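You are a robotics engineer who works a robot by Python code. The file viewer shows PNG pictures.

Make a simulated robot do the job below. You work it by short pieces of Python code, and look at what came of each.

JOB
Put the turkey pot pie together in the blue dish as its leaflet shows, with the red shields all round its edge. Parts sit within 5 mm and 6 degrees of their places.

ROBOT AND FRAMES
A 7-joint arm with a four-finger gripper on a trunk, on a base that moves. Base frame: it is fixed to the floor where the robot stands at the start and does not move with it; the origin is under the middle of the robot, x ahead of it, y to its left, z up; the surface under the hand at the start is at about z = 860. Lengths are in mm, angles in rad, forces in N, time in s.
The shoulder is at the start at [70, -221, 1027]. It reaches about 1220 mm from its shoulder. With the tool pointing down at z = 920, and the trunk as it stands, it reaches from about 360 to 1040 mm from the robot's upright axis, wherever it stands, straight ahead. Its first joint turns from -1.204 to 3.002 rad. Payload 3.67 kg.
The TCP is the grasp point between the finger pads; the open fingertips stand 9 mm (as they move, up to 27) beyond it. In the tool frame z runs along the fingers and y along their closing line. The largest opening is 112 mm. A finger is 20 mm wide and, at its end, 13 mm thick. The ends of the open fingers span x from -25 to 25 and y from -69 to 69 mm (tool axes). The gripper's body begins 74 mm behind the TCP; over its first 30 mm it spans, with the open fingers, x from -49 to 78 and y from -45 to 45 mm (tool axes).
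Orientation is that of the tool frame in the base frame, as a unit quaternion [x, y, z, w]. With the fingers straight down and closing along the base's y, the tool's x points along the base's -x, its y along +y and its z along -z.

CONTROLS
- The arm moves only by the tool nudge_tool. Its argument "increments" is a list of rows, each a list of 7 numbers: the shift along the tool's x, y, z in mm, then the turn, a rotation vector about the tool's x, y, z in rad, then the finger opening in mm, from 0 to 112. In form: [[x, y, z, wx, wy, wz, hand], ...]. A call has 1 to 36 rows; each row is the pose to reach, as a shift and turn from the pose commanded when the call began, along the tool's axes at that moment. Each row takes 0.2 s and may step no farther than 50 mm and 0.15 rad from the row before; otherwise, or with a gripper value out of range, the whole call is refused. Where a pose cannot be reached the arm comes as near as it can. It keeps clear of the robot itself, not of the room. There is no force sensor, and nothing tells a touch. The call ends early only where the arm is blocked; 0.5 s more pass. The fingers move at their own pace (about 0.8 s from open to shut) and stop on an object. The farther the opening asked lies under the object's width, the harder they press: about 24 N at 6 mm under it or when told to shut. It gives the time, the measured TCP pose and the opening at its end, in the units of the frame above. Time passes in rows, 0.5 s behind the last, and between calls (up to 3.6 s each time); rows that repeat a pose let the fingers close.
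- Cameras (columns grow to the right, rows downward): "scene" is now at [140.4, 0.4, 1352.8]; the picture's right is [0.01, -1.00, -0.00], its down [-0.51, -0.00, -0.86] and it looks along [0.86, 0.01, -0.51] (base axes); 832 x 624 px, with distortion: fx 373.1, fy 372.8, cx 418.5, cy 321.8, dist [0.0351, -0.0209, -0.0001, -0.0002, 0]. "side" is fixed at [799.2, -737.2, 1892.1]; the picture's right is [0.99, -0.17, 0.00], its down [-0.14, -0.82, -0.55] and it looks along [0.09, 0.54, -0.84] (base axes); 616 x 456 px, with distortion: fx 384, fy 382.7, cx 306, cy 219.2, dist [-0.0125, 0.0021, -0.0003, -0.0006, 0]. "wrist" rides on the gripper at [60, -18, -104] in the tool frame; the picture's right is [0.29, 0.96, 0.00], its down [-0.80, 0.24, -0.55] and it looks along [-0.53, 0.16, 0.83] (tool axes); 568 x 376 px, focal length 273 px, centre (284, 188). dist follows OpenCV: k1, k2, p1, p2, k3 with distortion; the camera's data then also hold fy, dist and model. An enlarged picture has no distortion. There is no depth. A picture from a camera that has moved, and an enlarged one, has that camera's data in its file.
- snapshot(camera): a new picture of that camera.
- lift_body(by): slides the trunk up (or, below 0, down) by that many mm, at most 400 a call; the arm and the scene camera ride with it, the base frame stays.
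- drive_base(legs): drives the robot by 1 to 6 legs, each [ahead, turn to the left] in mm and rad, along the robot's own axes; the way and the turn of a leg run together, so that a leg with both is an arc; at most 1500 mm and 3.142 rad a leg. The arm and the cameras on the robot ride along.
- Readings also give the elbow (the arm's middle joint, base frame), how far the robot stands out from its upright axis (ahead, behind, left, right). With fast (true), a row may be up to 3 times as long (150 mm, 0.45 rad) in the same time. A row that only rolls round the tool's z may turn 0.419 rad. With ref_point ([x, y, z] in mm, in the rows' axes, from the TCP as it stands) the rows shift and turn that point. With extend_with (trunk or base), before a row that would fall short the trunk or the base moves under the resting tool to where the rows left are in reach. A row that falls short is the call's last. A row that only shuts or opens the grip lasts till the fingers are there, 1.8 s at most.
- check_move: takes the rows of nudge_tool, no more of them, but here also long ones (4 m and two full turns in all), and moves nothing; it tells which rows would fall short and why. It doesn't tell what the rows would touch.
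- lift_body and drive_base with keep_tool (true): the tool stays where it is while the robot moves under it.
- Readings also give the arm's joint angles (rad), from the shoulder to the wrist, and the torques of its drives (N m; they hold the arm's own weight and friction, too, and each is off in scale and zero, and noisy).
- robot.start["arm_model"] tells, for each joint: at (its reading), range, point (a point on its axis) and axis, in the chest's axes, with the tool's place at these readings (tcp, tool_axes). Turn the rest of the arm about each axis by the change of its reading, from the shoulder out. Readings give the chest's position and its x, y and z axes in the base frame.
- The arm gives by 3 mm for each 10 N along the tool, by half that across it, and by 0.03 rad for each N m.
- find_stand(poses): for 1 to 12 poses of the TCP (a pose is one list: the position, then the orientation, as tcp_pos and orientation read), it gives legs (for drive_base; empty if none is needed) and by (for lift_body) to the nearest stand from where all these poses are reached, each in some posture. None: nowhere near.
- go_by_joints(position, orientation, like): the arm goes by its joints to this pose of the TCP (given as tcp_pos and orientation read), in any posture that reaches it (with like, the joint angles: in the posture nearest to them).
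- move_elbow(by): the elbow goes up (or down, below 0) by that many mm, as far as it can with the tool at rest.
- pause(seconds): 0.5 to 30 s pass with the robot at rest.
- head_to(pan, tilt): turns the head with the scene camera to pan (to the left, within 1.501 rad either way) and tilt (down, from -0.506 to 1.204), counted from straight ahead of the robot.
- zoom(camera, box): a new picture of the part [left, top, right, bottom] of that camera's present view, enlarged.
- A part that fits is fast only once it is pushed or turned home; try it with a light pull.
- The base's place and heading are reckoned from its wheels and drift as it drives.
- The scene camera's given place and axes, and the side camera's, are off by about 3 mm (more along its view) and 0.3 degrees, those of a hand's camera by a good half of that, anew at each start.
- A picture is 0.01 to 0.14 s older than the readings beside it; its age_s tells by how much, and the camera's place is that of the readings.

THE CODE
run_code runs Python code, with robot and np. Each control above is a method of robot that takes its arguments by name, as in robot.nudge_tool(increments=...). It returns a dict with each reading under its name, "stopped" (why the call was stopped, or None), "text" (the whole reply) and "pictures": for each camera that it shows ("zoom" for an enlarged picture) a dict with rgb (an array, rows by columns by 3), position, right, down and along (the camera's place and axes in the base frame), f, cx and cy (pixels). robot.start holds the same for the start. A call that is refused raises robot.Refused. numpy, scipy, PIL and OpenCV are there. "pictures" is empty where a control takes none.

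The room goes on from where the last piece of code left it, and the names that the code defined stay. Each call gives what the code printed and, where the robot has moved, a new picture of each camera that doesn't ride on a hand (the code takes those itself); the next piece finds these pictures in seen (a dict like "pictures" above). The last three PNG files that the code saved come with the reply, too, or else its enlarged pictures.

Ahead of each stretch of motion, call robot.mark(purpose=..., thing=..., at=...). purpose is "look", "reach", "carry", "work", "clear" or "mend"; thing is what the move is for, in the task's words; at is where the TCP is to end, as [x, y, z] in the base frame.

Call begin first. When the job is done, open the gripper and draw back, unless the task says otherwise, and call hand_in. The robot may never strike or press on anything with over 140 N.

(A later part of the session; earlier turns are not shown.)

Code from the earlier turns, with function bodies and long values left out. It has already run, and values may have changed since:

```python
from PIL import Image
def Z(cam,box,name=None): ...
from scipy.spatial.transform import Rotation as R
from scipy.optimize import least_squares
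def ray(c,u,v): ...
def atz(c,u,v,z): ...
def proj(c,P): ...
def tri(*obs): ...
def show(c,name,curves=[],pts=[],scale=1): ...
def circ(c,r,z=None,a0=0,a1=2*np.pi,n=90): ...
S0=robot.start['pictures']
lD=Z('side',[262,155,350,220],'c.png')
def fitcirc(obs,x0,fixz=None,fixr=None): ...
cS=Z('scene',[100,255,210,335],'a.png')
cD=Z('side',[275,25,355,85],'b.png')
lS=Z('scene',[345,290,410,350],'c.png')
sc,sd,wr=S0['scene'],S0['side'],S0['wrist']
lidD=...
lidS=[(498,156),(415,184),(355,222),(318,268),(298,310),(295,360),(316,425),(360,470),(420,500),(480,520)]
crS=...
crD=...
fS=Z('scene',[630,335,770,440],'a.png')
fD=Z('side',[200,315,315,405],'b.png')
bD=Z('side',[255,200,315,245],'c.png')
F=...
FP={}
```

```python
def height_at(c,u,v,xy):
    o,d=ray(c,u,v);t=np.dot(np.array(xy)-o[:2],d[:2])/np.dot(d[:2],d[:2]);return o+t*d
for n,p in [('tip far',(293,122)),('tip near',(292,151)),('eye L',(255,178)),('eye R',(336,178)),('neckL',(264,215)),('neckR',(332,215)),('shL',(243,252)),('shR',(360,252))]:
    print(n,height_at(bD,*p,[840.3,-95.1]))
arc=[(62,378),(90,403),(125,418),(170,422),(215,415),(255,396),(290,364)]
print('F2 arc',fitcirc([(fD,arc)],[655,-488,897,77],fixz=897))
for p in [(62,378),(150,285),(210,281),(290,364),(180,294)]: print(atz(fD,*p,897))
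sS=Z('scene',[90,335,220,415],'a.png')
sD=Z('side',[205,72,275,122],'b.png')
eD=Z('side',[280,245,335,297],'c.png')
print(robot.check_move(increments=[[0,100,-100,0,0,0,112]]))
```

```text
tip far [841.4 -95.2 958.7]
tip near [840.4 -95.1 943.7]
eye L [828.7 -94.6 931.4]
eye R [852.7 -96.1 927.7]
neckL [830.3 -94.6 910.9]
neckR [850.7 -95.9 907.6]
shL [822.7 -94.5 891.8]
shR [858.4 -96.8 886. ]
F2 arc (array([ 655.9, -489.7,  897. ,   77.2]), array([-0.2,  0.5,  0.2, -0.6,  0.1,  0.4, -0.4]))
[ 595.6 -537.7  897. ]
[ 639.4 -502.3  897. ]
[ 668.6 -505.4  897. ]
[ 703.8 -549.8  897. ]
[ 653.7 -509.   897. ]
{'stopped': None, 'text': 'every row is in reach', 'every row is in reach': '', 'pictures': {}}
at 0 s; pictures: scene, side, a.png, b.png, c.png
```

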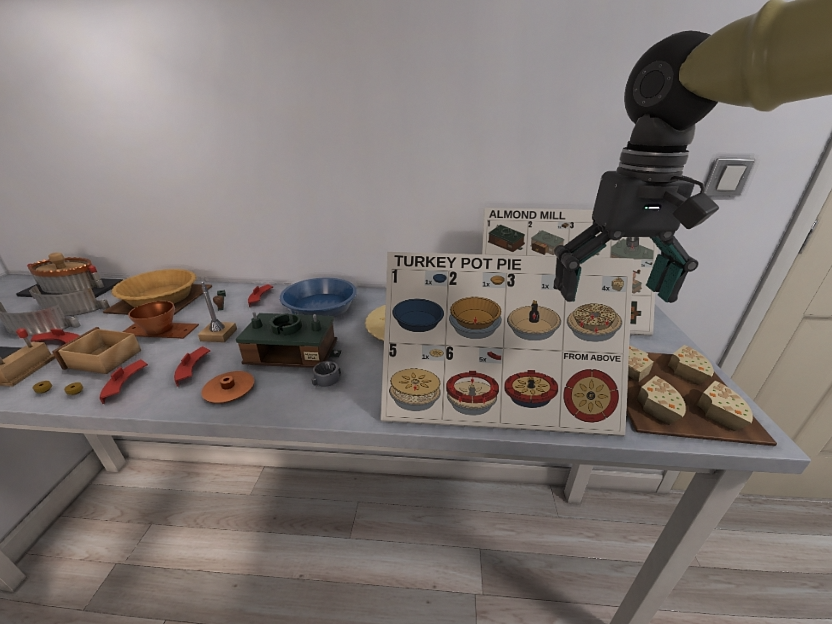

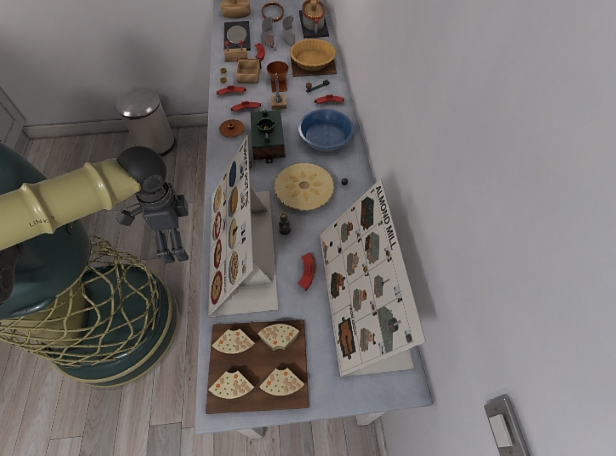

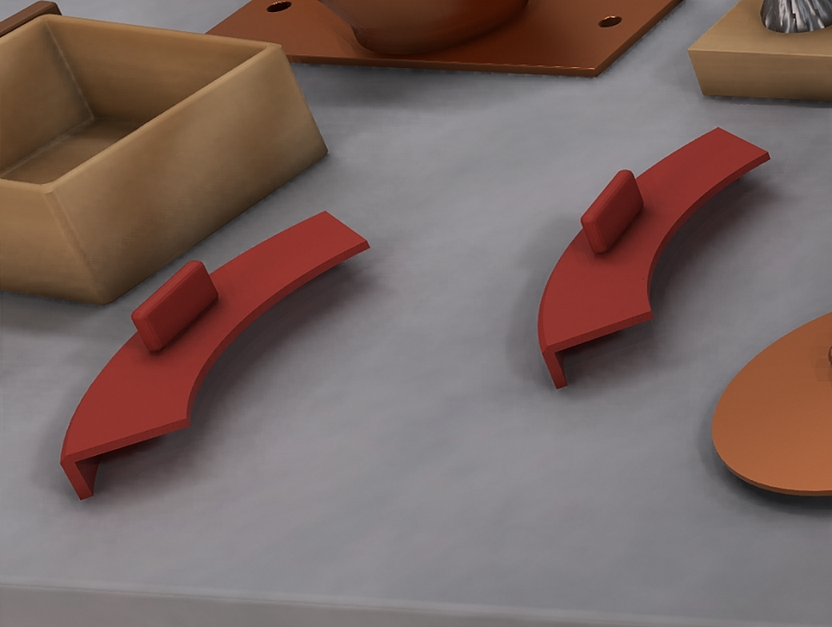

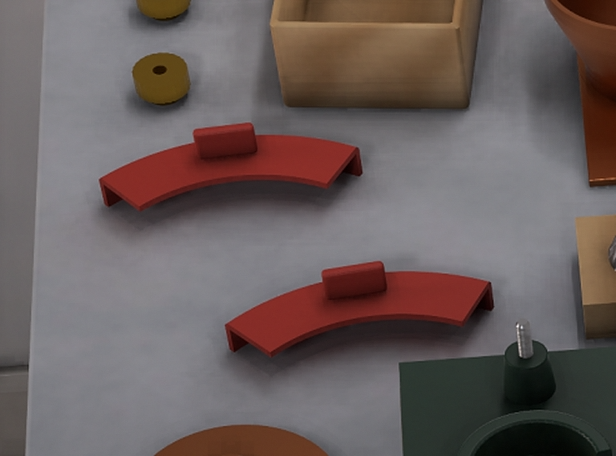

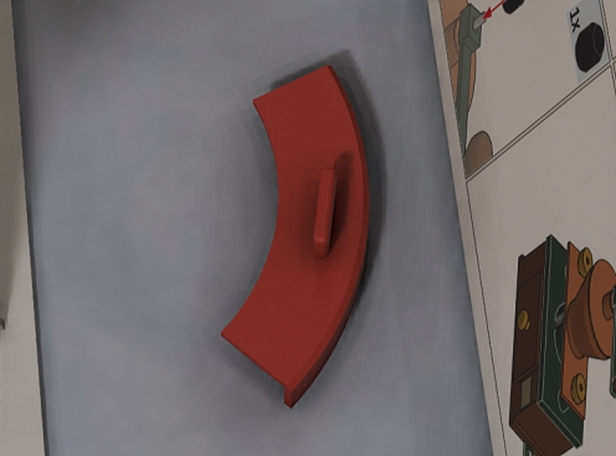

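```python
SH={'A':dict(o1=((61,460),(99,180)),i1=((187,419),(139,205)),i2=((369,242),(328,182)),o2=((325,211),(358,146)),sk=((80,498),(105,206)),t1=((138,314),(196,131)),t2=((198,262),(252,125))),
    'B':dict(o1=((542,349),(225,326)),i1=((650,313),(270,352)),i2=((769,154),(461,320)),o2=((718,127),(490,280)),sk=((556,388),(232,352)),t1=((586,217),(324,271)),t2=((627,171),(381,263)))}
for k,v in SH.items():
    q={}
    for n,(a,b) in v.items():
        q[n],e=tri((sS,*a),(sD,*b));print(k,n,q[n],e)
    print(np.linalg.norm(q['o1']-q['o2']),np.linalg.norm(q['i1']-q['i2']),np.linalg.norm(q['o1']-q['i1']),np.linalg.norm(q['t1']-q['t2']))
for p in [(328,65),(253,101),(221,334),(290,388)]: print('E',atz(eD,*p,875))
for p in [(329,168),(320,243)]: print('Etab',atz(eD,*p,890))
print('C',tri((sc,257,288),(sd,329,96)))
print('D',tri((sc,56,332),(sd,261,48)))
print('shaft top',tri((sc,203,281),(sd,276,72)))
print('mill corners',tri((sc,236,340),(sd,252,146)),tri((sc,259,313),(sd,281,111)),tri((sc,333,317),(sd,284,145)))
print('ball',atz(sd,344,181,870))
print('alm BL',atz(sd,321,236,865),'alm TR',atz(sd,425,342,1125))
print('strut',atz(sd,268,211,863),atz(sd,275,282,863))
```

```text
A o1 [657.6 586.1 884.5] [0.5, 0.5]
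A i1 [674.9 562.9 885.4] [1.4, 1.4]
A i2 [760.8 565.1 884.5] [1.8, 1.8]
A o2 [776.5 588.8 884.6] [1.3, 1.3]
A sk [657.5 586.6 870.1] [0.2, 0.2]
A t1 [704.8 592.4 899.4] [1.3, 1.3]
A t2 [730.3 592.4 899.3] [1.4, 1.4]
118.97037947136374 85.92582199461422 29.020877435298846 25.480180756592574
B o1 [708.3 478.8 883.4] [0.2, 0.2]
B i1 [726.7 456.9 883.4] [1.3, 1.3]
B i2 [811.4 462.  884. ] [1.8, 1.8]
B o2 [826.9 486.8 884. ] [1.5, 1.5]
B sk [708.9 480.  867.8] [0.2, 0.2]
B t1 [754.9 487.3 898.8] [1.3, 1.3]
B t2 [780.2 488.3 898.7] [1.5, 1.5]
118.88607999583103 84.89874767680338 28.612892892255083 25.25687841929946
E [ 902.7 -196.9  875. ]
E [ 875.1 -206.3  875. ]
E [ 850.9 -289.3  875. ]
E [ 870.  -311.7  875. ]
Etab [ 894.8 -243.1  890. ]
Etab [ 887.2 -269.5  890. ]
C (array([1095.9,  465.8,  898.6]), [0.8, 0.8])
D (array([866.1, 837.4, 894.7]), [1.6, 1.6])
shaft top (array([ 896.4,  485.6, 1012.9]), [4.6, 4.6])
mill corners (array([773.8, 336.4, 892. ]), [58.6, 58.6]) (array([895.3, 377. , 929.4]), [0.3, 0.3]) (array([882.5, 204.3, 927.6]), [0.4, 0.4])
ball [1066.3   59.   870. ]
alm BL [ 948.2 -140.1  865. ] alm TR [1067.3 -566.7 1125. ]
strut [796.4 -16.7 863. ] [ 787.7 -269.5  863. ]
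at 0 s; pictures: none, as the robot has not moved
```

```python
AM=robot.start['arm_model']
q0=np.array(AM['at']);PT=np.array(AM['point']);AX=np.array(AM['axis']);AX/=np.linalg.norm(AX,axis=1)[:,None];RNG=np.array(AM['range'])
T0R=np.array(AM['tool_axes']).T;T0p=np.array(AM['tcp'])
def fk(q):
    Rm=np.eye(3);t=np.zeros(3);pts=[];axs=[]
    for i in range(7):
        pts.append(Rm@PT[i]+t);axs.append(Rm@AX[i])
        Ri=R.from_rotvec(AX[i]*(q[i]-q0[i])).as_matrix()
        t=t+Rm@(PT[i]-Ri@PT[i]);Rm=Rm@Ri
    return Rm@T0p+t,Rm@T0R,np.array(pts),np.array(axs)
def Rz(a):return R.from_rotvec([0,0,a]).as_matrix()
RD=np.array([[-1,0,0],[0,1,0],[0,0,-1.]])
def down(yawdeg):return Rz(np.radians(yawdeg))@RD
def ik(p,Rt,q,stand,it=60,w0=0.0):
    # stand=(x,y,heading,chest z); min-norm steps from q
    C=Rz(stand[2]);p=C.T@(np.array(p,float)-[stand[0],stand[1],stand[3]]);Rt=C.T@Rt
    q=np.array(q,float)
    for _ in range(it):
        P,Rm,pts,axs=fk(q)
        e=np.r_[(p-P)/500,R.from_matrix(Rt@Rm.T).as_rotvec()]
        if np.linalg.norm(e)<1e-4 and w0==0:break
        J=np.r_[np.cross(axs,P-pts).T/500,axs.T]
        n=np.linalg.norm(e);e=e*min(1,0.2/max(n,1e-9))
        Jp=J.T@np.linalg.inv(J@J.T+1e-4*np.eye(6))
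        u=(q-RNG.mean(1))/(np.ptp(RNG,axis=1)/2)
        q=np.clip(q+Jp@e-w0*(np.eye(7)-Jp@J)@(u**5),RNG[:,0],RNG[:,1])
    P,Rm,pts,axs=fk(q)
    return q,np.linalg.norm(p-P)+500*np.linalg.norm(R.from_matrix(Rt@Rm.T).as_rotvec()),pts@C.T+[stand[0],stand[1],stand[3]]
def horiz(az,tilt,camup=True):
    a=np.radians(az);t=np.radians(tilt)
    z=np.array([np.cos(a)*np.cos(t),np.sin(a)*np.cos(t),-np.sin(t)])
    x=np.array([np.sin(a),-np.cos(a),0])*(1 if camup else -1)
    return np.stack([x,np.cross(z,x),z],1)
tg=[('crust',[1082,645,935],down(0)),('dish',[1044,190,930],down(0)),('dishfar',[1135,281,950],down(90)),('bird',[840,-95,940],down(0)),('F2',[650,-520,910],down(45)),('F3',[780,-540,910],down(45)),('lid',[895,-40,920],horiz(70,12)),('lidput',[1010,200,940],horiz(70,5)),('D',[866,837,910],down(90)),('C',[1095,466,910],down(0))]
np.set_printoptions(precision=2)
for stand in [(260,110,0.8,1300),(245,76,0.6,1300),(240,250,0.5,1300),(240,300,0.3,1300),(240,250,0.5,1180)]:
    print(stand)
    for n,p,Rt in tg:
        q,e,pts=ik(p,Rt,q0,stand,it=80,w0=0.1)
        print('  ',n,round(e,1),q,pts[3].round(0))
print(robot.find_stand(poses=[list(map(float,p))+list(R.from_matrix(Rt).as_quat()) for n,p,Rt in tg]))
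```

```text
(260, 110, 0.8, 1300)
   crust 0.0 [ 1.87  0.23  0.45  1.07 -0.64 -0.94  1.13] [ 889.  289. 1417.]
   dish 0.0 [ 2.4   0.7  -0.11  1.95 -1.   -0.49  1.15] [ 915.  -20. 1565.]
   dishfar 0.0 [ 2.15  0.93  0.42  1.65 -1.2  -0.92 -0.38] [ 960.  -69. 1452.]
   bird 0.0 [ 2.85  0.76 -0.94  2.45 -2.11 -0.18  1.8 ] [ 825. -168. 1637.]
   F2 0.0 [ 2.    1.15 -1.47  2.05 -1.5   1.05 -0.05] [ 934. -215. 1372.]
   F3 0.0 [ 2.44  1.06 -1.62  1.88  1.33 -0.77 -2.83] [ 904. -222. 1471.]
   lid 362.0 [ 0.32 -0.08 -1.46  2.18 -1.94 -2.01  3.  ] [577. 124. 805.]
   lidput 1130.7 [ 2.09  0.72 -0.51  2.51 -2.86 -1.66  1.37] [ 963.    8. 1460.]
   D 0.0 [ 1.66 -0.    0.87  0.88 -1.   -1.12 -0.06] [ 809.  399. 1324.]
   C 0.0 [ 2.02  0.45  0.3   1.45 -0.74 -0.72  1.13] [ 929.  173. 1476.]
(245, 76, 0.6, 1300)
   crust 0.0 [ 1.65 -0.05  0.66  0.59 -0.72 -1.18  1.03] [ 828.  267. 1312.]
   dish 0.0 [ 2.19  0.52  0.2   1.79 -0.93 -0.59  1.12] [ 892.  -55. 1537.]
   dishfar 0.0 [ 1.97  0.6   0.59  1.45 -1.05 -0.93 -0.47] [ 929.  -58. 1444.]
   bird 0.0 [ 2.56  0.59 -0.47  2.39 -1.79 -0.17  1.67] [ 812. -173. 1636.]
   F2 0.0 [ 2.05  0.84 -1.31  2.17 -1.49  0.88 -0.04] [ 898. -244. 1439.]
   F3 0.0 [ 2.82  0.9  -1.41  1.97  0.7  -0.32 -2.33] [ 752. -365. 1579.]
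   lid 428.5 [ 0.71 -0.21 -1.41  2.2  -2.44 -2.01  3.  ] [661. 183. 907.]
   lidput 196.5 [-0.02  1.14  2.57  2.01 -2.66  0.1  -1.07] [ 711. -436. 1065.]
   D 141.7 [ 1.37 -0.4   0.93  0.15 -0.99 -1.42 -0.47] [ 672.  379. 1187.]
   C 0.0 [ 1.87  0.21  0.5   1.18 -0.73 -0.87  1.08] [ 891.  139. 1420.]
(240, 250, 0.5, 1300)
   crust 0.0 [ 1.85  0.12  0.6   1.12 -0.77 -0.95  1.09] [ 872.  297. 1414.]
   dish 0.0 [ 2.27  0.68  0.12  1.85 -1.04 -0.61  0.98] [ 856.  -32. 1535.]
   dishfar 0.0 [ 2.03  0.74  0.55  1.56 -1.13 -0.92 -0.58] [ 893.  -28. 1450.]
   bird 0.0 [ 2.65  0.66 -0.72  2.27 -0.91 -0.12  0.48] [ 755. -106. 1635.]
   F2 0.0 [ 2.66  0.99 -1.55  1.81  0.99 -0.57 -2.76] [ 730. -253. 1524.]
   F3 0.0 [ 2.53  0.99 -1.34  1.6   0.76 -0.63 -2.37] [ 760. -236. 1504.]
   lid 0.0 [ 2.33  1.04 -0.69  1.94 -1.89  1.36 -1.58] [ 799. -222. 1446.]
   lidput 30.4 [ 2.97  1.8  -0.39  1.92 -2.69  0.41 -0.95] [ 658. -347. 1166.]
   D 0.0 [ 1.67 -0.08  1.    1.09 -1.18 -1.11 -0.02] [ 824.  401. 1331.]
   C 0.0 [ 1.97  0.32  0.42  1.44 -0.8  -0.75  1.02] [ 893.  184. 1465.]
(240, 300, 0.3, 1300)
   crust 0.0 [ 1.78 -0.    0.76  1.06 -0.9  -1.03  1.07] [ 855.  287. 1384.]
   dish 0.0 [ 2.16  0.55  0.28  1.76 -1.   -0.65  0.88] [ 824.  -27. 1521.]
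   dishfar 0.0 [ 1.95  0.56  0.65  1.47 -1.09 -0.94 -0.68] [ 860.   -9. 1440.]
   bird 0.0 [ 2.57  0.65 -0.48  2.18 -0.97 -0.25  0.49] [ 703. -133. 1622.]
   F2 0.0 [ 2.67  0.94 -1.28  1.72  0.53 -0.48 -2.36] [ 632. -271. 1543.]
   F3 0.0 [ 2.51  0.96 -1.04  1.49  0.32 -0.59 -2.02] [ 671. -262. 1509.]
   lid 0.0 [ 2.22  0.99 -0.43  1.85 -2.    1.27 -1.46] [ 729. -244. 1439.]
   lidput 0.0 [ 1.27  1.28  1.22  1.83 -2.38  0.56 -1.14] [ 678. -308. 1234.]
   D 0.0 [ 1.61 -0.21  1.12  1.08 -1.31 -1.19 -0.04] [ 811.  390. 1302.]
   C 0.0 [ 1.91  0.2   0.55  1.36 -0.85 -0.82  0.99] [ 869.  176. 1442.]
(240, 250, 0.5, 1180)
   crust 0.0 [ 2.    0.14  0.62  1.17 -0.72 -1.06  1.08] [ 856.  277. 1369.]
   dish 0.0 [ 2.48  0.74  0.15  1.89 -1.01 -0.82  0.95] [ 806.  -87. 1465.]
   dishfar 0.0 [ 2.19  0.78  0.59  1.59 -1.1  -1.09 -0.59] [ 866.  -61. 1377.]
   bird 0.0 [ 2.81  0.43 -0.82  2.31 -0.1  -0.3  -0.31] [ 674.  -38. 1610.]
   F2 0.0 [ 2.67  0.81 -1.67  1.86  0.89 -0.72 -2.68] [ 730. -194. 1476.]
   F3 0.0 [ 2.54  0.82 -1.48  1.65  0.79 -0.8  -2.39] [ 767. -177. 1447.]
   lid 0.0 [ 2.45  0.78 -0.9   2.07 -1.83  1.55 -1.53] [ 804. -133. 1434.]
   lidput 350.7 [ 1.11 -0.32 -1.53  2.09 -2.78 -2.01  3.  ] [742. 420. 954.]
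   D 0.0 [ 1.83 -0.06  1.02  1.15 -1.07 -1.19 -0.03] [ 821.  386. 1294.]
   C 0.0 [ 2.14  0.36  0.45  1.49 -0.76 -0.88  1.01] [ 868.  152. 1417.]
{'stopped': None, 'text': 'legs: [[0.0, 0.785], [530.3, 0.0], [0.0, -0.785]]\nby: 0.0', 'legs': [[0.0, 0.785], [530.3, 0.0], [0.0, -0.785]], 'by': 0.0, 'pictures': {}}
at 0 s; pictures: scene, side
```

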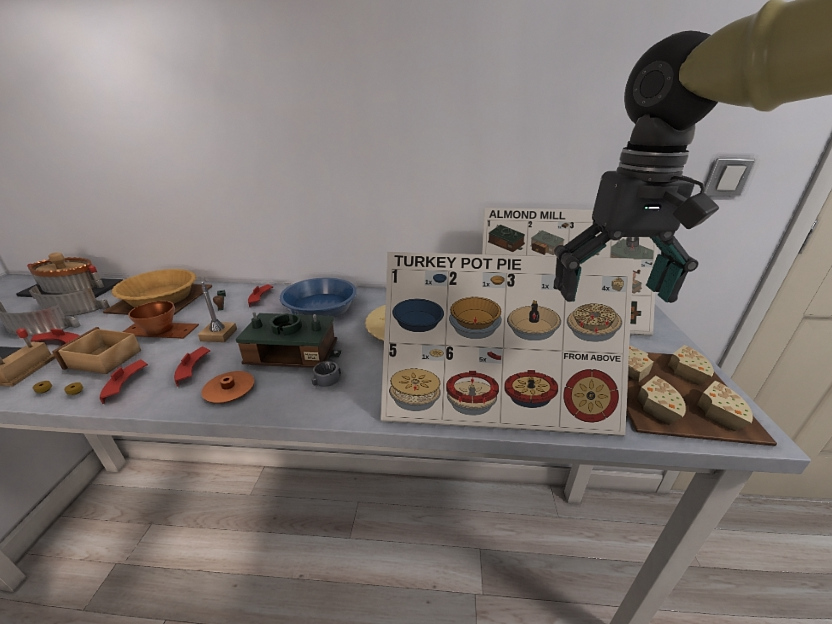

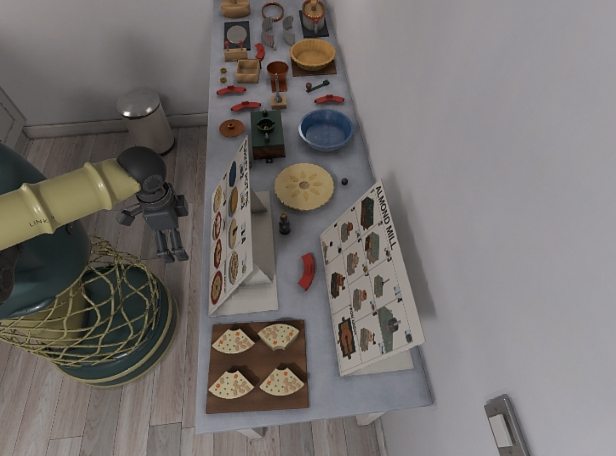

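```python
def Rq(q):return R.from_quat(q).as_matrix()
def totool(c,r):
    Rm=Rq(r['orientation']);p=np.array(r['tcp_pos']);c=dict(c)
    c['position']=Rm.T@(np.array(c['position'])-p)
    for k in('right','down','along'):c[k]=Rm.T@np.array(c[k])
    return c
wt=totool(wr,robot.start);print({k:v for k,v in wt.items() if k!='rgb'})
def aty(c,u,v,y,ax=1):
    o,d=ray(c,u,v);return o+d*(y-o[ax])/d[ax]
for u,v,y in [(828,305,56),(785,372,56),(762,407,56),(731,460,56),(882,508,56),(960,432,56),(314,148,-56),(312,240,-56),(307,287,-56),(305,352,-56)]:
    print(aty(wt,u/2-.25,v/2-.25,y))
print('base front',atz(sd,178,320,100),atz(sd,178,320,250),'bin',atz(sd,140,104,450))
def lerp(A,B,t):
    return (A[0]+(B[0]-A[0])*t, R.from_rotvec(R.from_matrix(B[1]@A[1].T).as_rotvec()*t).as_matrix()@A[1], A[2]+(B[2]-A[2])*t)
def elen(A,B):
    return max(np.linalg.norm(B[0]-A[0]),333*np.linalg.norm(R.from_matrix(B[1]@A[1].T).as_rotvec()),1.2*abs(B[2]-A[2]))
def W(p,Rm,g,b=0,v=235):return dict(P=(np.array(p,float),np.array(Rm),float(g)),b=b,v=v)
def plan(start,wps,acc=550):
    Ps=[start]+[w['P'] for w in wps];n=len(wps)
    L=[max(elen(Ps[i],Ps[i+1]),1e-6) for i in range(n)]
    cin=[0]*(n+1);cout=[0]*(n+1)
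    for i in range(1,n):
        b=wps[i-1]['b'];bi,bo=(b if isinstance(b,tuple) else (b,b))
        cin[i]=min(bi,L[i-1]*(0.95 if i==1 else 0.5))/L[i-1];cout[i]=min(bo,L[i]*(0.95 if i==n-1 else 0.5))/L[i]
    D=[start];V=[0]
    for i in range(n):
        t0,t1=cout[i],1-cin[i+1];m=max(2,int(L[i]*(t1-t0)/2))
        for t in np.linspace(t0,t1,m+1)[1:]:D.append(lerp(Ps[i],Ps[i+1],t));V.append(wps[i]['v'])
        if i<n-1 and cin[i+1]>0:
            A=D[-1];B=Ps[i+1];C=lerp(Ps[i+1],Ps[i+2],cout[i+1]);m=max(4,int((elen(A,B)+elen(B,C))/2))
            for t in np.linspace(0,1,m+1)[1:]:D.append(lerp(lerp(A,B,t),lerp(B,C,t),t));V.append(wps[i]['v']*(1-t)+wps[i+1]['v']*t)
    ds=np.array([max(elen(D[i],D[i+1]),1e-6) for i in range(len(D)-1)]);V=np.array(V,float);V[0]=25;V[-1]=12
    for i in range(1,len(V)):V[i]=min(V[i],np.sqrt(V[i-1]**2+2*acc*ds[i-1]))
    for i in range(len(V)-2,-1,-1):V[i]=min(V[i],np.sqrt(V[i+1]**2+2*acc*ds[i]))
    T=np.r_[0,np.cumsum(2*ds/(V[1:]+V[:-1]))];N=max(1,int(np.ceil(T[-1]/0.2)));out=[]
    for t in np.linspace(0,T[-1],N+1)[1:]:
        j=min(np.searchsorted(T,t)-1,len(D)-2);out.append(lerp(D[j],D[j+1],min(1,(t-T[j])/(T[j+1]-T[j]))))
    return out
def torows(start,poses):
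    return [[float(x) for x in np.r_[start[1].T@(P[0]-start[0]),R.from_matrix(start[1].T@P[1]).as_rotvec(),np.clip(P[2],0,112)]] for P in poses]
```

```text
{'position': array([  59.63,  -17.98, -104.12]), 'right': array([ 0.29,  0.96, -0.  ]), 'down': array([-0.8 ,  0.24, -0.55]), 'along': array([-0.53,  0.16,  0.83]), 'f': 273.3, 'cx': 284.0, 'cy': 188.0, 'age_s': 0.095}
[23.11 56.   10.25]
[ 3.44 56.   10.76]
[-8.4  56.   11.27]
[-27.18  56.    10.53]
[  6.    56.   -36.85]
[ 25.28  56.   -38.34]
[ 26.99 -56.     1.3 ]
[  8.76 -56.     2.21]
[ -1.08 -56.     0.53]
[-17.65 -56.     0.83]
base front [298.62 -40.85 100.  ] [340.52 -99.13 250.  ] bin [ 168.75 1123.34  450.  ]
at 0 s; pictures: none, as the robot has not moved
```

```python
from scipy.spatial import cKDTree
def quad(a,b,c,d,st=8):
    a,b,c,d=map(lambda x:np.array(x,float),(a,b,c,d));n=int(max(np.linalg.norm(b-a),np.linalg.norm(c-d))/st)+2;m=int(max(np.linalg.norm(d-a),np.linalg.norm(c-b))/st)+2
    s,t=np.meshgrid(np.linspace(0,1,n),np.linspace(0,1,m));s=s.reshape(-1,1);t=t.reshape(-1,1)
    return (a*(1-s)+b*s)*(1-t)+(d*(1-s)+c*s)*t
ENV={'leaf':np.r_[quad((622,74,865),(595,-343,865),(745,-355,1124),(771,62,1124)),quad((797,-17,863),(788,-270,863),(712,-265,1060),(727,-12,1060))],
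 'alm':quad((948,-140,865),(915,-556,865),(1062,-567,1125),(1091,-151,1125)),
 'wall':quad((1130,-700,860),(1220,1000,860),(1220,1000,1700),(1130,-700,1700),20),
 'mill':np.r_[quad((775,382,928),(895,377,928),(883,204,928),(765,210,928)),circ([830,293,950],36),circ([834,355,962],5),circ([826,230,962],5)],
 'shaft':np.r_[np.linspace((896,486,890),(896,486,1015),20)],
 'hopper':circ([905,620,935],48),
 'drawer':quad((740,640,915),(830,640,915),(830,745,915),(740,745,915)),
 'pins':quad((675,790,950),(775,790,950),(775,815,950),(675,815,950)),
 'mould':np.r_[quad((900,930,945),(1030,930,945),(1030,1100,945),(900,1100,945)),quad((1070,950,990),(1190,950,990),(1190,1150,990),(1070,1150,990))],
 }
def boxd(P,lo,hi):
    d=np.maximum(np.maximum(np.array(lo)-P,P-np.array(hi)),0);return np.linalg.norm(d,axis=1)
def segd(P,a,b):
    t=np.clip((P-a)@(b-a)/np.dot(b-a,b-a),0,1);return np.linalg.norm(P-a-t[:,None]*(b-a),axis=1)
def clear(Pose,pts=None,env=None):
    p,Rm,g=Pose;out={}
    for k,E in (env or ENV).items():
        Q=(E-p)@Rm
        d=dict(fing=boxd(Q,(-26,-g/2-14,-25),(26,g/2+14,27)).min(),knu=boxd(Q,(-26,-max(45,g/2+28),-74),(26,max(45,g/2+28),-22)).min(),body=boxd(Q,(-52,-46,-150),(36,46,-74)).min(),cam=boxd(Q,(36,-48,-145),(98,8,-88)).min(),
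               wrist=min(segd(Q,np.array([0,0,-150.]),np.array([0,0,-200.])).min()-43,np.linalg.norm(Q-[0,0,-222],axis=1).min()-60))
        if pts is not None:
            d['fore']=segd(E,pts[5],pts[4]+(pts[4]-pts[5])*0.45).min()-58;d['upper']=segd(E,pts[1],pts[3]).min()-75
        kk=min(d,key=d.get);out[k]=(round(float(d[kk])),kk)
    k=min(out,key=lambda k:out[k][0]);return out[k][0],k,out[k][1]
def sim(start,poses,q,stand,w0=0.0):
    worst=(1e9,);Q=[];emax=0
    for i,P in enumerate(poses):
        q,e,pts=ik(P[0],P[1],q,stand,it=12,w0=w0);Q.append(q);emax=max(emax,e)
        c=clear(P,pts)
        if c[0]<worst[0]:worst=c+(i,)
    Q=np.array(Q)
    return q,dict(n=len(poses),err=round(emax,1),clear=worst,margin=np.minimum(Q-RNG[:,0],RNG[:,1]-Q).min(0).round(2),dq=np.abs(np.diff(Q,axis=0)).max().round(2) if len(Q)>1 else 0,elbow=pts[3].round(0))
def tilt(Rm,axis,deg):return R.from_rotvec(np.array(axis,float)/np.linalg.norm(axis)*np.radians(deg)).as_matrix()@Rm
RC=tilt(down(0),[1,0,0],21)
seq=[('crust',[W([1082,620,1060],RC,50,100),W([1082,645,935],RC,50)]),
('dish',[W([1082,645,1060],RC,15,80),W([1044,190,1060],RC,15,80),W([1044,190,935],RC,15)]),
('bird',[W([1030,170,1060],RC,15,80),W([850,-95,1100],down(-90),15,80),W([840,-95,950],down(-90),60)]),
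('dish',[W([850,-80,1080],down(-90),15,80),W([1044,281,1080],down(-90),15,80),W([1044,281,960],down(-90),15)]),
('F2',[W([1044,281,1050],down(-90),15,80),W([880,-50,1200],down(-90),15,150),W([860,-400,1200],down(-50),15,150),W([650,-520,1050],down(-50),15,80),W([650,-520,915],down(-50),15)]),
('dish',[W([650,-520,1050],down(-50),15,80),W([860,-400,1200],down(-50),15,150),W([880,-50,1200],down(-20),15,150),W([1044,281,1050],down(0),15,80),W([1044,281,945],down(0),15)]),
('lid',[W([1044,281,1050],down(0),15,80),W([900,-40,1100],horiz(75,50),15,80),W([890,-80,930],horiz(72,13),15)]),
('lidput',[W([900,-40,1030],horiz(72,13),15,60),W([1015,195,1030],horiz(72,6),15,60),W([1015,195,940],horiz(72,6),15)]),
('D',[W([1000,150,1050],horiz(72,20),15,60),W([900,500,1150],down(0),15,100),W([866,837,1050],down(90),15,60),W([866,837,910],down(90),15)])]
for stand in [(230,300,0.35,1180),(230,300,0.35,1280),(230,260,0.5,1230),(220,380,0.1,1230)]:
    print(stand);q=q0.copy();C=Rz(stand[2]);st=(C@T0p+[stand[0],stand[1],stand[3]],C@T0R,112)
    for n,w in seq:
        ps=plan(st,w);q,info=sim(st,ps,q,stand,0.03);st=ps[-1];print('  ',n,q,info)
```

```text
1.16, 0.3 , 1.25, 0.18, 0.29]), 'dq': np.float64(0.1), 'elbow': array([ 817., -128., 1295.])}
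   F2 [ 1.32  2.33  1.51  1.75 -1.44 -1.3   0.63] {'n': 28, 'err': np.float64(97.8), 'clear': (61, 'leaf', 'fing', 18), 'margin': array([0.45, 0.22, 0.51, 0.48, 1.38, 0.  , 0.3 ]), 'dq': np.float64(0.22), 'elbow': array([ 209., -372., 1261.])}
   dish [ 1.7   0.94  1.37  1.76 -1.52 -1.46  1.17] {'n': 28, 'err': np.float64(34.1), 'clear': (8, 'leaf', 'upper', 20), 'margin': array([1.25, 0.2 , 0.  , 0.48, 1.35, 0.  , 1.73]), 'dq': np.float64(0.19), 'elbow': array([ 822., -143., 1216.])}
   lid [ 2.39  2.22  0.81  1.91 -0.77 -1.1  -2.9 ] {'n': 28, 'err': np.float64(0.0), 'clear': (-56, 'leaf', 'fore', 24), 'margin': array([0.57, 0.34, 1.21, 0.31, 1.2 , 0.47, 0.1 ]), 'dq': np.float64(0.21), 'elbow': array([ 347., -349.,  947.])}
   lidput [ 2.97  2.14  0.01  1.95 -0.97 -0.65 -2.69] {'n': 11, 'err': np.float64(182.3), 'clear': (-57, 'leaf', 'fore', 6), 'margin': array([0.  , 0.34, 1.71, 0.47, 1.89, 0.91, 0.14]), 'dq': np.float64(0.25), 'elbow': array([ 510., -299.,  898.])}
   D [ 1.76 -0.11  1.17  1.17 -1.21 -1.27 -0.04] {'n': 37, 'err': np.float64(160.9), 'clear': (-57, 'leaf', 'fore', 1), 'margin': array([0.  , 0.29, 1.31, 0.16, 0.58, 0.61, 0.36]), 'dq': np.float64(0.54), 'elbow': array([ 815.,  377., 1263.])}
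(230, 300, 0.35, 1280)
   crust [ 1.83  0.21  0.76  1.26 -0.75 -0.67  0.94] {'n': 16, 'err': np.float64(0.0), 'clear': (55, 'wall', 'wrist', 13), 'margin': array([0.05, 0.61, 1.8 , 0.56, 2.11, 0.69, 2.05]), 'dq': np.float64(0.09), 'elbow': array([ 873.,  209., 1389.])}
   dish [ 2.1   0.99  0.55  1.78 -1.03 -0.7   0.7 ] {'n': 16, 'err': np.float64(0.0), 'clear': (55, 'wall', 'wrist', 0), 'margin': array([0.7 , 0.62, 1.77, 0.7 , 1.83, 1.18, 2.04]), 'dq': np.float64(0.08), 'elbow': array([ 775., -189., 1406.])}
   bird [ 2.05  1.84  0.94  2.19 -1.77 -1.5   2.31] {'n': 18, 'err': np.float64(0.0), 'clear': (-3, 'leaf', 'fore', 17), 'margin': array([0.28, 0.71, 1.56, 0.31, 1.09, 0.23, 0.69]), 'dq': np.float64(0.17), 'elbow': array([ 463., -392., 1210.])}
   dish [ 1.86  0.85  0.97  1.75 -1.44 -1.17  2.73] {'n': 15, 'err': np.float64(0.0), 'clear': (10, 'leaf', 'fore', 0), 'margin': array([0.93, 0.73, 1.39, 0.31, 1.12, 0.35, 0.27]), 'dq': np.float64(0.1), 'elbow': array([ 833., -111., 1364.])}
   F2 [ 1.48  2.29  1.3   1.72 -1.56 -1.23  0.64] {'n': 28, 'err': np.float64(0.0), 'clear': (61, 'leaf', 'fing', 18), 'margin': array([0.55, 0.24, 0.88, 0.41, 1.25, 0.  , 0.28]), 'dq': np.float64(0.19), 'elbow': array([ 218., -382., 1298.])}
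   dish [ 1.54  0.93  1.39  1.74 -1.62 -1.37  1.17] {'n': 28, 'err': np.float64(0.0), 'clear': (63, 'leaf', 'fing', 8), 'margin': array([1.39, 0.25, 0.39, 0.41, 1.24, 0.22, 1.75]), 'dq': np.float64(0.1), 'elbow': array([ 827., -137., 1264.])}
   lid [ 2.52  2.33  0.65  1.81 -0.87 -1.16 -3.  ] {'n': 28, 'err': np.float64(0.5), 'clear': (-57, 'leaf', 'fore', 24), 'margin': array([0.44, 0.24, 1.2 , 0.29, 1.05, 0.57, 0.  ]), 'dq': np.float64(0.24), 'elbow': array([ 343., -312.,  985.])}
   lidput [ 2.97  2.32  0.01  1.84 -1.04 -0.76 -2.83] {'n': 11, 'err': np.float64(146.8), 'clear': (-57, 'leaf', 'fore', 10), 'margin': array([0.  , 0.24, 1.88, 0.54, 1.83, 0.86, 0.03]), 'dq': np.float64(0.14), 'elbow': array([ 479., -252.,  927.])}
   D [ 2.97  2.57 -0.82  2.18  0.89  2.01  3.  ] {'n': 37, 'err': np.float64(2293.9), 'clear': (-57, 'leaf', 'fore', 2), 'margin': array([0.  , 0.  , 1.49, 0.  , 0.44, 0.  , 0.  ]), 'dq': np.float64(3.42), 'elbow': array([ 410., -147.,  832.])}
(230, 260, 0.5, 1230)
   crust [ 1.94  0.33  0.7   1.33 -0.73 -0.68  1.  ] {'n': 15, 'err': np.float64(0.0), 'clear': (55, 'wall', 'wrist', 12), 'margin': array([0.05, 0.74, 1.86, 0.56, 2.13, 0.69, 2.  ]), 'dq': np.float64(0.09), 'elbow': array([ 886.,  198., 1382.])}
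   dish [ 2.32  1.18  0.45  1.87 -1.15 -0.82  0.84] {'n': 16, 'err': np.float64(0.0), 'clear': (55, 'wall', 'wrist', 0), 'margin': array([0.47, 0.74, 1.84, 0.63, 1.71, 1.07, 1.99]), 'dq': np.float64(0.1), 'elbow': array([ 780., -234., 1350.])}
   bird [ 1.81  1.99  1.27  2.28 -1.7  -1.57  2.37] {'n': 18, 'err': np.float64(0.0), 'clear': (-10, 'leaf', 'fore', 17), 'margin': array([0.35, 0.57, 1.2 , 0.24, 1.16, 0.13, 0.63]), 'dq': np.float64(0.17), 'elbow': array([ 478., -413., 1177.])}
   dish [ 1.77  1.06  1.22  1.82 -1.52 -1.38  2.8 ] {'n': 15, 'err': np.float64(0.0), 'clear': (3, 'leaf', 'fore', 0), 'margin': array([1.14, 0.58, 1.01, 0.23, 1.19, 0.26, 0.2 ]), 'dq': np.float64(0.1), 'elbow': array([ 852., -151., 1273.])}
   F2 [ 1.33  2.49  1.36  1.81 -1.46 -1.18  0.65] {'n': 28, 'err': np.float64(26.7), 'clear': (60, 'leaf', 'upper', 8), 'margin': array([0.74, 0.02, 0.61, 0.38, 1.36, 0.  , 0.2 ]), 'dq': np.float64(0.2), 'elbow': array([ 224., -385., 1315.])}
   dish [ 1.49  1.09  1.55  1.81 -1.63 -1.49  1.23] {'n': 28, 'err': np.float64(0.0), 'clear': (12, 'leaf', 'upper', 26), 'margin': array([1.47, 0.03, 0.02, 0.38, 1.23, 0.16, 1.67]), 'dq': np.float64(0.18), 'elbow': array([ 850., -158., 1208.])}
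   lid [ 2.33  2.43  0.89  1.94 -0.85 -1.11 -2.93] {'n': 28, 'err': np.float64(0.0), 'clear': (-57, 'leaf', 'fore', 24), 'margin': array([0.64, 0.14, 1.05, 0.23, 1.09, 0.44, 0.08]), 'dq': np.float64(0.22), 'elbow': array([ 346., -341.,  956.])}
   lidput [ 2.87  2.22  0.22  1.95 -0.98 -0.62 -2.77] {'n': 11, 'err': np.float64(0.0), 'clear': (-57, 'leaf', 'fore', 1), 'margin': array([0.1 , 0.14, 1.61, 0.43, 1.88, 0.9 , 0.11]), 'dq': np.float64(0.17), 'elbow': array([ 556., -292.,  925.])}
   D [ 1.7  -0.01  1.13  1.15 -1.25 -1.23  0.  ] {'n': 37, 'err': np.float64(0.0), 'clear': (-56, 'leaf', 'fore', 2), 'margin': array([0.13, 0.39, 1.35, 0.11, 0.43, 0.61, 0.29]), 'dq': np.float64(0.53), 'elbow': array([ 833.,  381., 1283.])}
(220, 380, 0.1, 1230)
   crust [ 1.83  0.06  0.89  1.18 -0.75 -0.81  0.83] {'n': 17, 'err': np.float64(0.0), 'clear': (55, 'wall', 'wrist', 14), 'margin': array([0.05, 0.46, 1.67, 0.56, 2.11, 0.69, 2.14]), 'dq': np.float64(0.09), 'elbow': array([ 818.,  217., 1343.])}
   dish [ 1.98  0.81  0.78  1.63 -0.93 -0.86  0.54] {'n': 16, 'err': np.float64(0.0), 'clear': (55, 'wall', 'wrist', 0), 'margin': array([0.85, 0.46, 1.62, 0.87, 1.93, 1.03, 2.15]), 'dq': np.float64(0.08), 'elbow': array([ 703., -153., 1357.])}
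   bird [ 2.4   1.47  0.57  2.02 -1.58 -1.38  2.19] {'n': 18, 'err': np.float64(0.0), 'clear': (7, 'leaf', 'fore', 17), 'margin': array([0.3 , 1.1 , 1.78, 0.49, 1.28, 0.49, 0.81]), 'dq': np.float64(0.15), 'elbow': array([ 435., -338., 1264.])}
   dish [ 2.03  0.53  0.77  1.62 -1.14 -1.04  2.48] {'n': 15, 'err': np.float64(0.0), 'clear': (20, 'leaf', 'fore', 0), 'margin': array([0.55, 0.93, 1.7 , 0.48, 1.3 , 0.48, 0.52]), 'dq': np.float64(0.1), 'elbow': array([ 758.,  -31., 1412.])}
   F2 [ 1.86  1.96  1.24  1.53 -1.68 -1.51  0.56] {'n': 28, 'err': np.float64(0.0), 'clear': (61, 'leaf', 'fing', 18), 'margin': array([0.2 , 0.59, 1.2 , 0.62, 1.1 , 0.05, 0.53]), 'dq': np.float64(0.18), 'elbow': array([ 205., -340., 1171.])}
   dish [ 1.79  0.66  1.13  1.62 -1.41 -1.26  0.99] {'n': 28, 'err': np.float64(0.0), 'clear': (63, 'leaf', 'fing', 8), 'margin': array([1.02, 0.6 , 0.83, 0.61, 1.2 , 0.07, 1.94]), 'dq': np.float64(0.1), 'elbow': array([ 762.,  -83., 1307.])}
   lid [ 1.77  1.55  0.86  1.67  0.01 -0.99 -3.  ] {'n': 28, 'err': np.float64(301.3), 'clear': (-57, 'leaf', 'fore', 27), 'margin': array([0.91, 0.96, 1.37, 0.46, 1.25, 0.68, 0.  ]), 'dq': np.float64(0.26), 'elbow': array([ 408., -345., 1215.])}
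   lidput [ 0.49  1.    2.5   1.71 -0.67 -0.71 -3.  ] {'n': 11, 'err': np.float64(280.3), 'clear': (-56, 'leaf', 'fore', 6), 'margin': array([1.12, 0.99, 0.06, 0.69, 2.19, 1.03, 0.  ]), 'dq': np.float64(0.45), 'elbow': array([ 521., -239.,  979.])}
   D [ 1.66 -0.26  1.23  1.17 -1.34 -1.28 -0.1 ] {'n': 37, 'err': np.float64(0.0), 'clear': (-57, 'leaf', 'fore', 1), 'margin': array([1.07, 0.15, 0.11, 0.27, 0.64, 0.49, 0.02]), 'dq': np.float64(0.48), 'elbow': array([ 786.,  381., 1262.])}
at 0 s; pictures: none, as the robot has not moved
```

```python
def brief(r):
    print({k:r[k] for k in ('stopped','clock','tcp_pos','orientation','finger_gap','joint angles','elbow','robot x, y, heading','chest position','joint torques') if k in r})
robot.mark(purpose='reach',thing='crust',at=[874,313,1396])
r=robot.lift_body(by=250);brief(r)
r=robot.drive_base(legs=[[0,0.8],[345,0],[0,-0.3]]);brief(r)
robot.mark(purpose='look',thing='blue dish',at=[874,313,1396])
r=robot.head_to(pan=-0.45,tilt=0.85);brief(r)
print(r['text'])
```

```text
{'stopped': None, 'clock': 3.6, 'tcp_pos': [587.1, -246.7, 1396.5], 'orientation': [-0.001, 1.0, 0.001, 0.001], 'finger_gap': 112.0, 'joint angles': [2.962, 0.578, 0.449, 1.955, -0.618, -1.325, 0.59], 'elbow': [181.1, -494.1, 1705.8], 'robot x, y, heading': [1.7, 1.2, 0.005], 'chest position': [0.1, -0.6, 1273.6], 'joint torques': [29.6, -12.28, 7.46, -16.19, 0.14, -0.1, 0.01]}
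{'stopped': None, 'clock': 9.5, 'tcp_pos': [874.3, 301.7, 1396.6], 'orientation': [-0.242, 0.97, 0.0, 0.001], 'finger_gap': 112.0, 'joint angles': [2.962, 0.576, 0.447, 1.955, -0.616, -1.325, 0.588], 'elbow': [629.2, -105.0, 1708.7], 'robot x, y, heading': [238.2, 243.7, 0.487], 'chest position': [240.2, 244.9, 1274.1], 'joint torques': [28.8, -11.99, 7.17, -16.24, 0.09, -0.15, 0.04]}
{'stopped': None, 'clock': 10.8, 'tcp_pos': [874.5, 301.4, 1396.5], 'orientation': [-0.242, 0.97, 0.0, 0.001], 'finger_gap': 112.0, 'joint angles': [2.962, 0.576, 0.447, 1.955, -0.618, -1.325, 0.588], 'elbow': [629.2, -105.0, 1708.7], 'robot x, y, heading': [238.3, 243.7, 0.487], 'chest position': [240.3, 244.6, 1274.1], 'joint torques': [29.39, -11.61, 7.26, -16.03, 0.09, -0.06, 0.01]}
clock: 10.8
tcp_pos: [874.5, 301.4, 1396.5]
orientation: [-0.242, 0.97, 0.0, 0.001]
finger_gap: 112.0
joint angles: [2.962, 0.576, 0.447, 1.955, -0.618, -1.325, 0.588]
joint torques: [29.39, -11.61, 7.26, -16.03, 0.09, -0.06, 0.01]
elbow: [629.2, -105.0, 1708.7]
trunk travel left (down, up): [-722.0, 118.0]
robot x, y, heading: [238.3, 243.7, 0.487]
stands out: [647.0, 280.0, 300.0, 587.0]
chest position: [240.3, 244.6, 1274.1]
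chest axes: [[0.8841, 0.4673, -0.0001], [-0.4673, 0.8841, 0.0004], [0.0003, -0.0003, 1.0]]
head pan, tilt: [-0.45, 0.848]
at 11 s; pictures: scene, side
```

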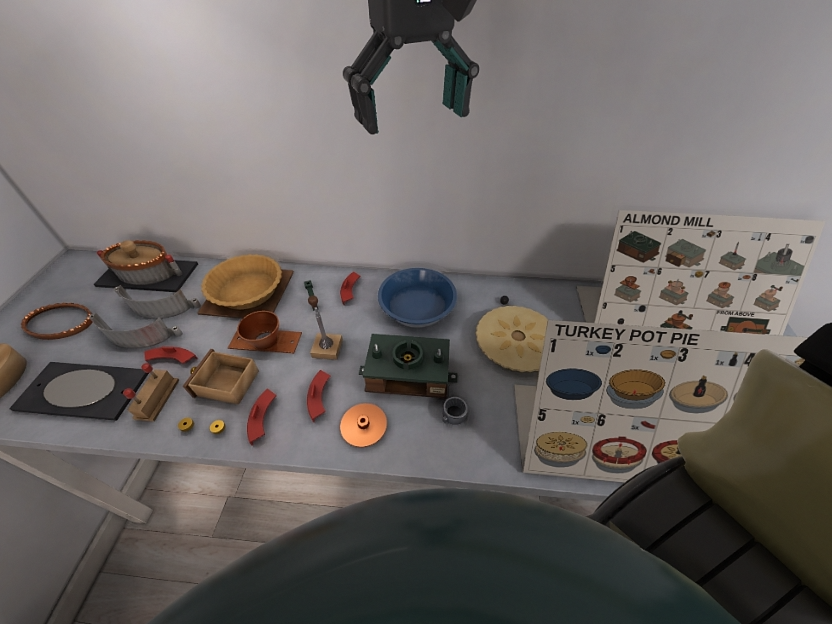

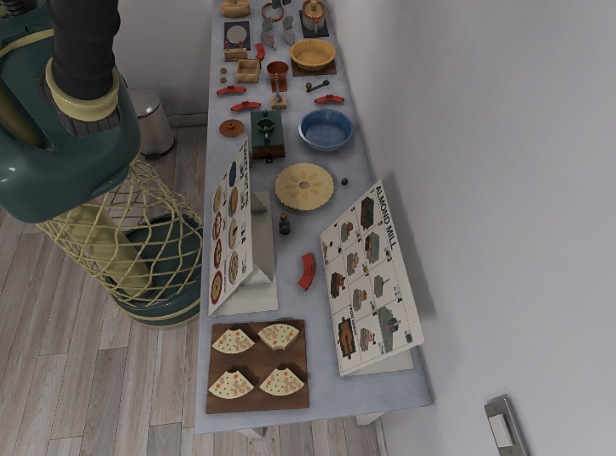

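```python
LOG=[]
def snapw(name=None,scale=2,r_=None):
    s=robot.snapshot(camera='wrist');w=s['pictures']['wrist'];w['read']={k:v for k,v in s.items() if k not in('pictures','text')}
    LOG.append(w)
    if name:Image.fromarray(w['rgb']).resize((int(568*scale),int(376*scale)),Image.BICUBIC).save(name)
    return w
S1=dict(seen);r1=r
w1=snapw('a.png');print(w1['read'],{k:v for k,v in w1.items() if k not in('rgb','read')})
d1=Z('scene',[350,245,490,350],'b.png')
c1=Z('scene',[180,235,320,340],'c.png')
print({k:v for k,v in d1.items() if k!='rgb'})
```

```text
{'stopped': None, 'taken': ''} {'position': array([ 831.4,  256.7, 1501.9]), 'right': array([-0.7 ,  0.71,  0.  ]), 'down': array([0.59, 0.58, 0.56]), 'along': array([ 0.39,  0.39, -0.83]), 'f': 273.3, 'cx': 284.0, 'cy': 188.0, 'age_s': 0.086}
{'position': array([ 362.8,  270.4, 1573.1]), 'right': array([ 0.04, -1.  , -0.  ]), 'down': array([-0.75, -0.03, -0.66]), 'along': array([ 0.66,  0.02, -0.75]), 'f': 2220.4, 'cx': 406.9, 'cy': 457.8, 'age_s': 0.086}
at 11 s; pictures: a.png, b.png, c.png
```

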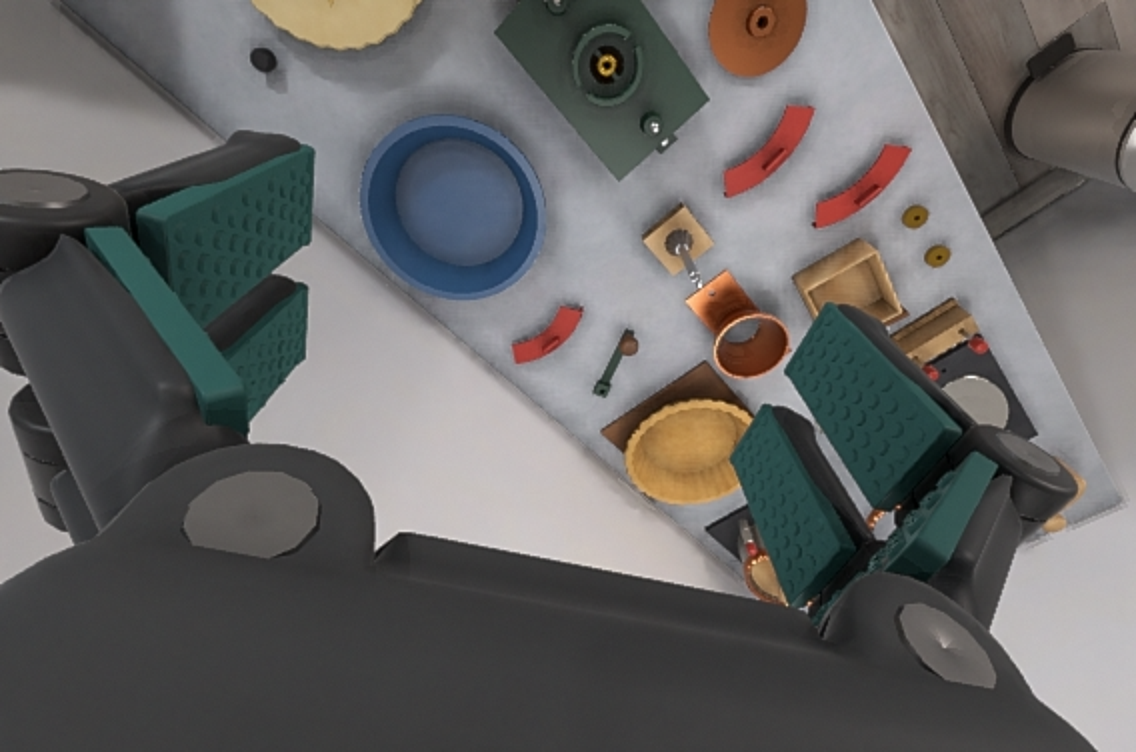

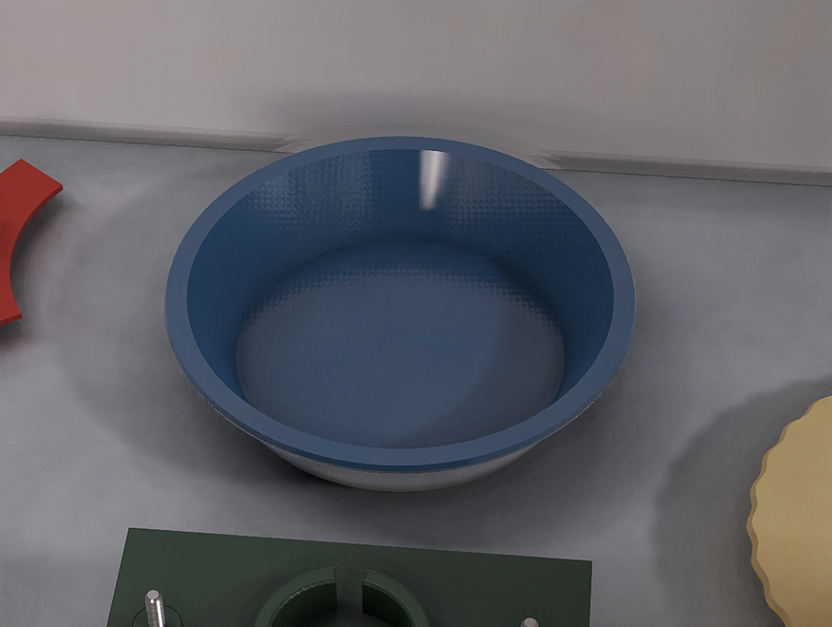

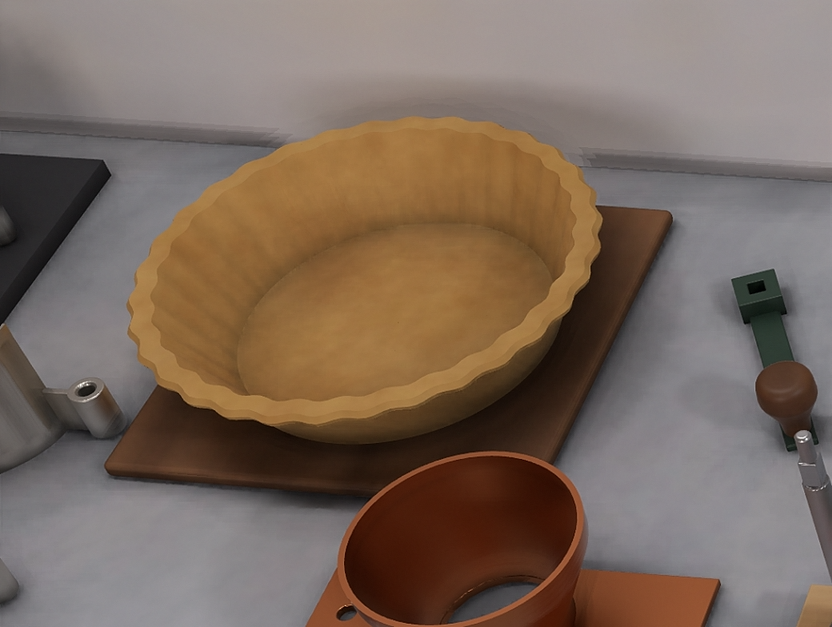

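```python
from scipy.ndimage import map_coordinates,gaussian_filter
def edgepts(c,curve,rad=8,sig=1.0,thr=3,mask=None):
    im=c.get('_f')
    if im is None: im=c['_f']=np.stack([gaussian_filter(c['rgb'][...,k].astype(float),sig) for k in range(3)],-1)
    q=proj(c,curve);t=np.gradient(q,axis=0);t/=np.linalg.norm(t,axis=1)[:,None]+1e-9;n=np.stack([-t[:,1],t[:,0]],1)
    s=np.arange(-rad,rad+.01,.25);out=[]
    for i in range(len(q)):
        P=q[i]+s[:,None]*n[i]
        if P.min()<1 or P[:,0].max()>im.shape[1]-2 or P[:,1].max()>im.shape[0]-2:continue
        if mask and not mask(*q[i]):continue
        pr=np.stack([map_coordinates(im[...,k],[P[:,1],P[:,0]],order=1) for k in range(3)],1)
        g=np.linalg.norm(pr[4:]-pr[:-4],axis=1);j=g.argmax()
        if g[j]>thr and 0<j<len(g)-1:out.append(P[j+2])
    return np.array(out)
def fitc(obs,x0,fixz=None,fixr=None):
    # fast: residual on the plane, weighted by foreshortening
    x0=np.array(x0,float)
    if fixz is not None:x0[2]=fixz
    if fixr is not None:x0[3]=fixr
    free=[0,1]+([2] if fixz is None else [])+([3] if fixr is None else [])
    rays=[]
    for c,pts in obs:
        for u,v in pts:rays.append(np.r_[ray(c,u,v)])
    rays=np.array(rays);O,Dd=rays[:,:3],rays[:,3:]
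    def res(p):
        x=x0.copy();x[free]=p
        P=O+Dd*((x[2]-O[:,2])/Dd[:,2])[:,None];e=P[:,:2]-x[:2];rr=np.linalg.norm(e,axis=1);e/=rr[:,None]
        T=np.stack([-e[:,1],e[:,0],0*rr],1);N=np.cross(T,Dd);N/=np.linalg.norm(N,axis=1)[:,None]
        return (rr-x[3])*np.abs((N[:,:2]*e).sum(1))
    s=least_squares(res,x0[free],loss='soft_l1',f_scale=0.3);x=x0.copy();x[free]=s.x
    return x,round(float(np.median(np.abs(s.fun))),2),len(rays)
def autoc(cs,x0,rads=(12,6,4),a=(0,360),masks=None,**kw):
    x=np.array(x0,float)
    for rad in rads:
        obs=[(c,edgepts(c,circ(x[:3],x[3],a0=np.radians(a[0]),a1=np.radians(a[1]),n=120),rad,mask=(masks[i] if masks else None))) for i,c in enumerate(cs)]
        x,e,n=fitc(obs,x,**kw)
    return x,e,n,obs
dw=Z('wrist',[160,50,295,155],'a.png')
cw=Z('wrist',[290,175,400,260],'b.png')
man=[(187,300),(225,208),(310,162),(400,149),(500,165),(580,218),(613,300),(580,385),(500,433),(400,449),(300,432),(220,382)]
x,_,_=fitc([(d1,man)],[1044,281,909,91.5],fixz=909);xs,e,n,o1=autoc([d1],x,rads=(4,3),fixz=909);print('scene dish',xs,e,n)
print({k:v for k,v in dw.items() if k not in('rgb','_f')},dw['rgb'].shape)
```

```text
scene dish [1042.87  298.4   909.     90.99] 0.12 117
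{'position': array([ 831.4,  256.7, 1501.9]), 'right': array([-0.7 ,  0.71,  0.  ]), 'down': array([0.59, 0.58, 0.56]), 'along': array([ 0.39,  0.39, -0.83]), 'f': 978.7, 'cx': 486.3, 'cy': 494.2, 'age_s': 0.086} (376, 568, 3)
at 11 s; pictures: a.png, b.png
```

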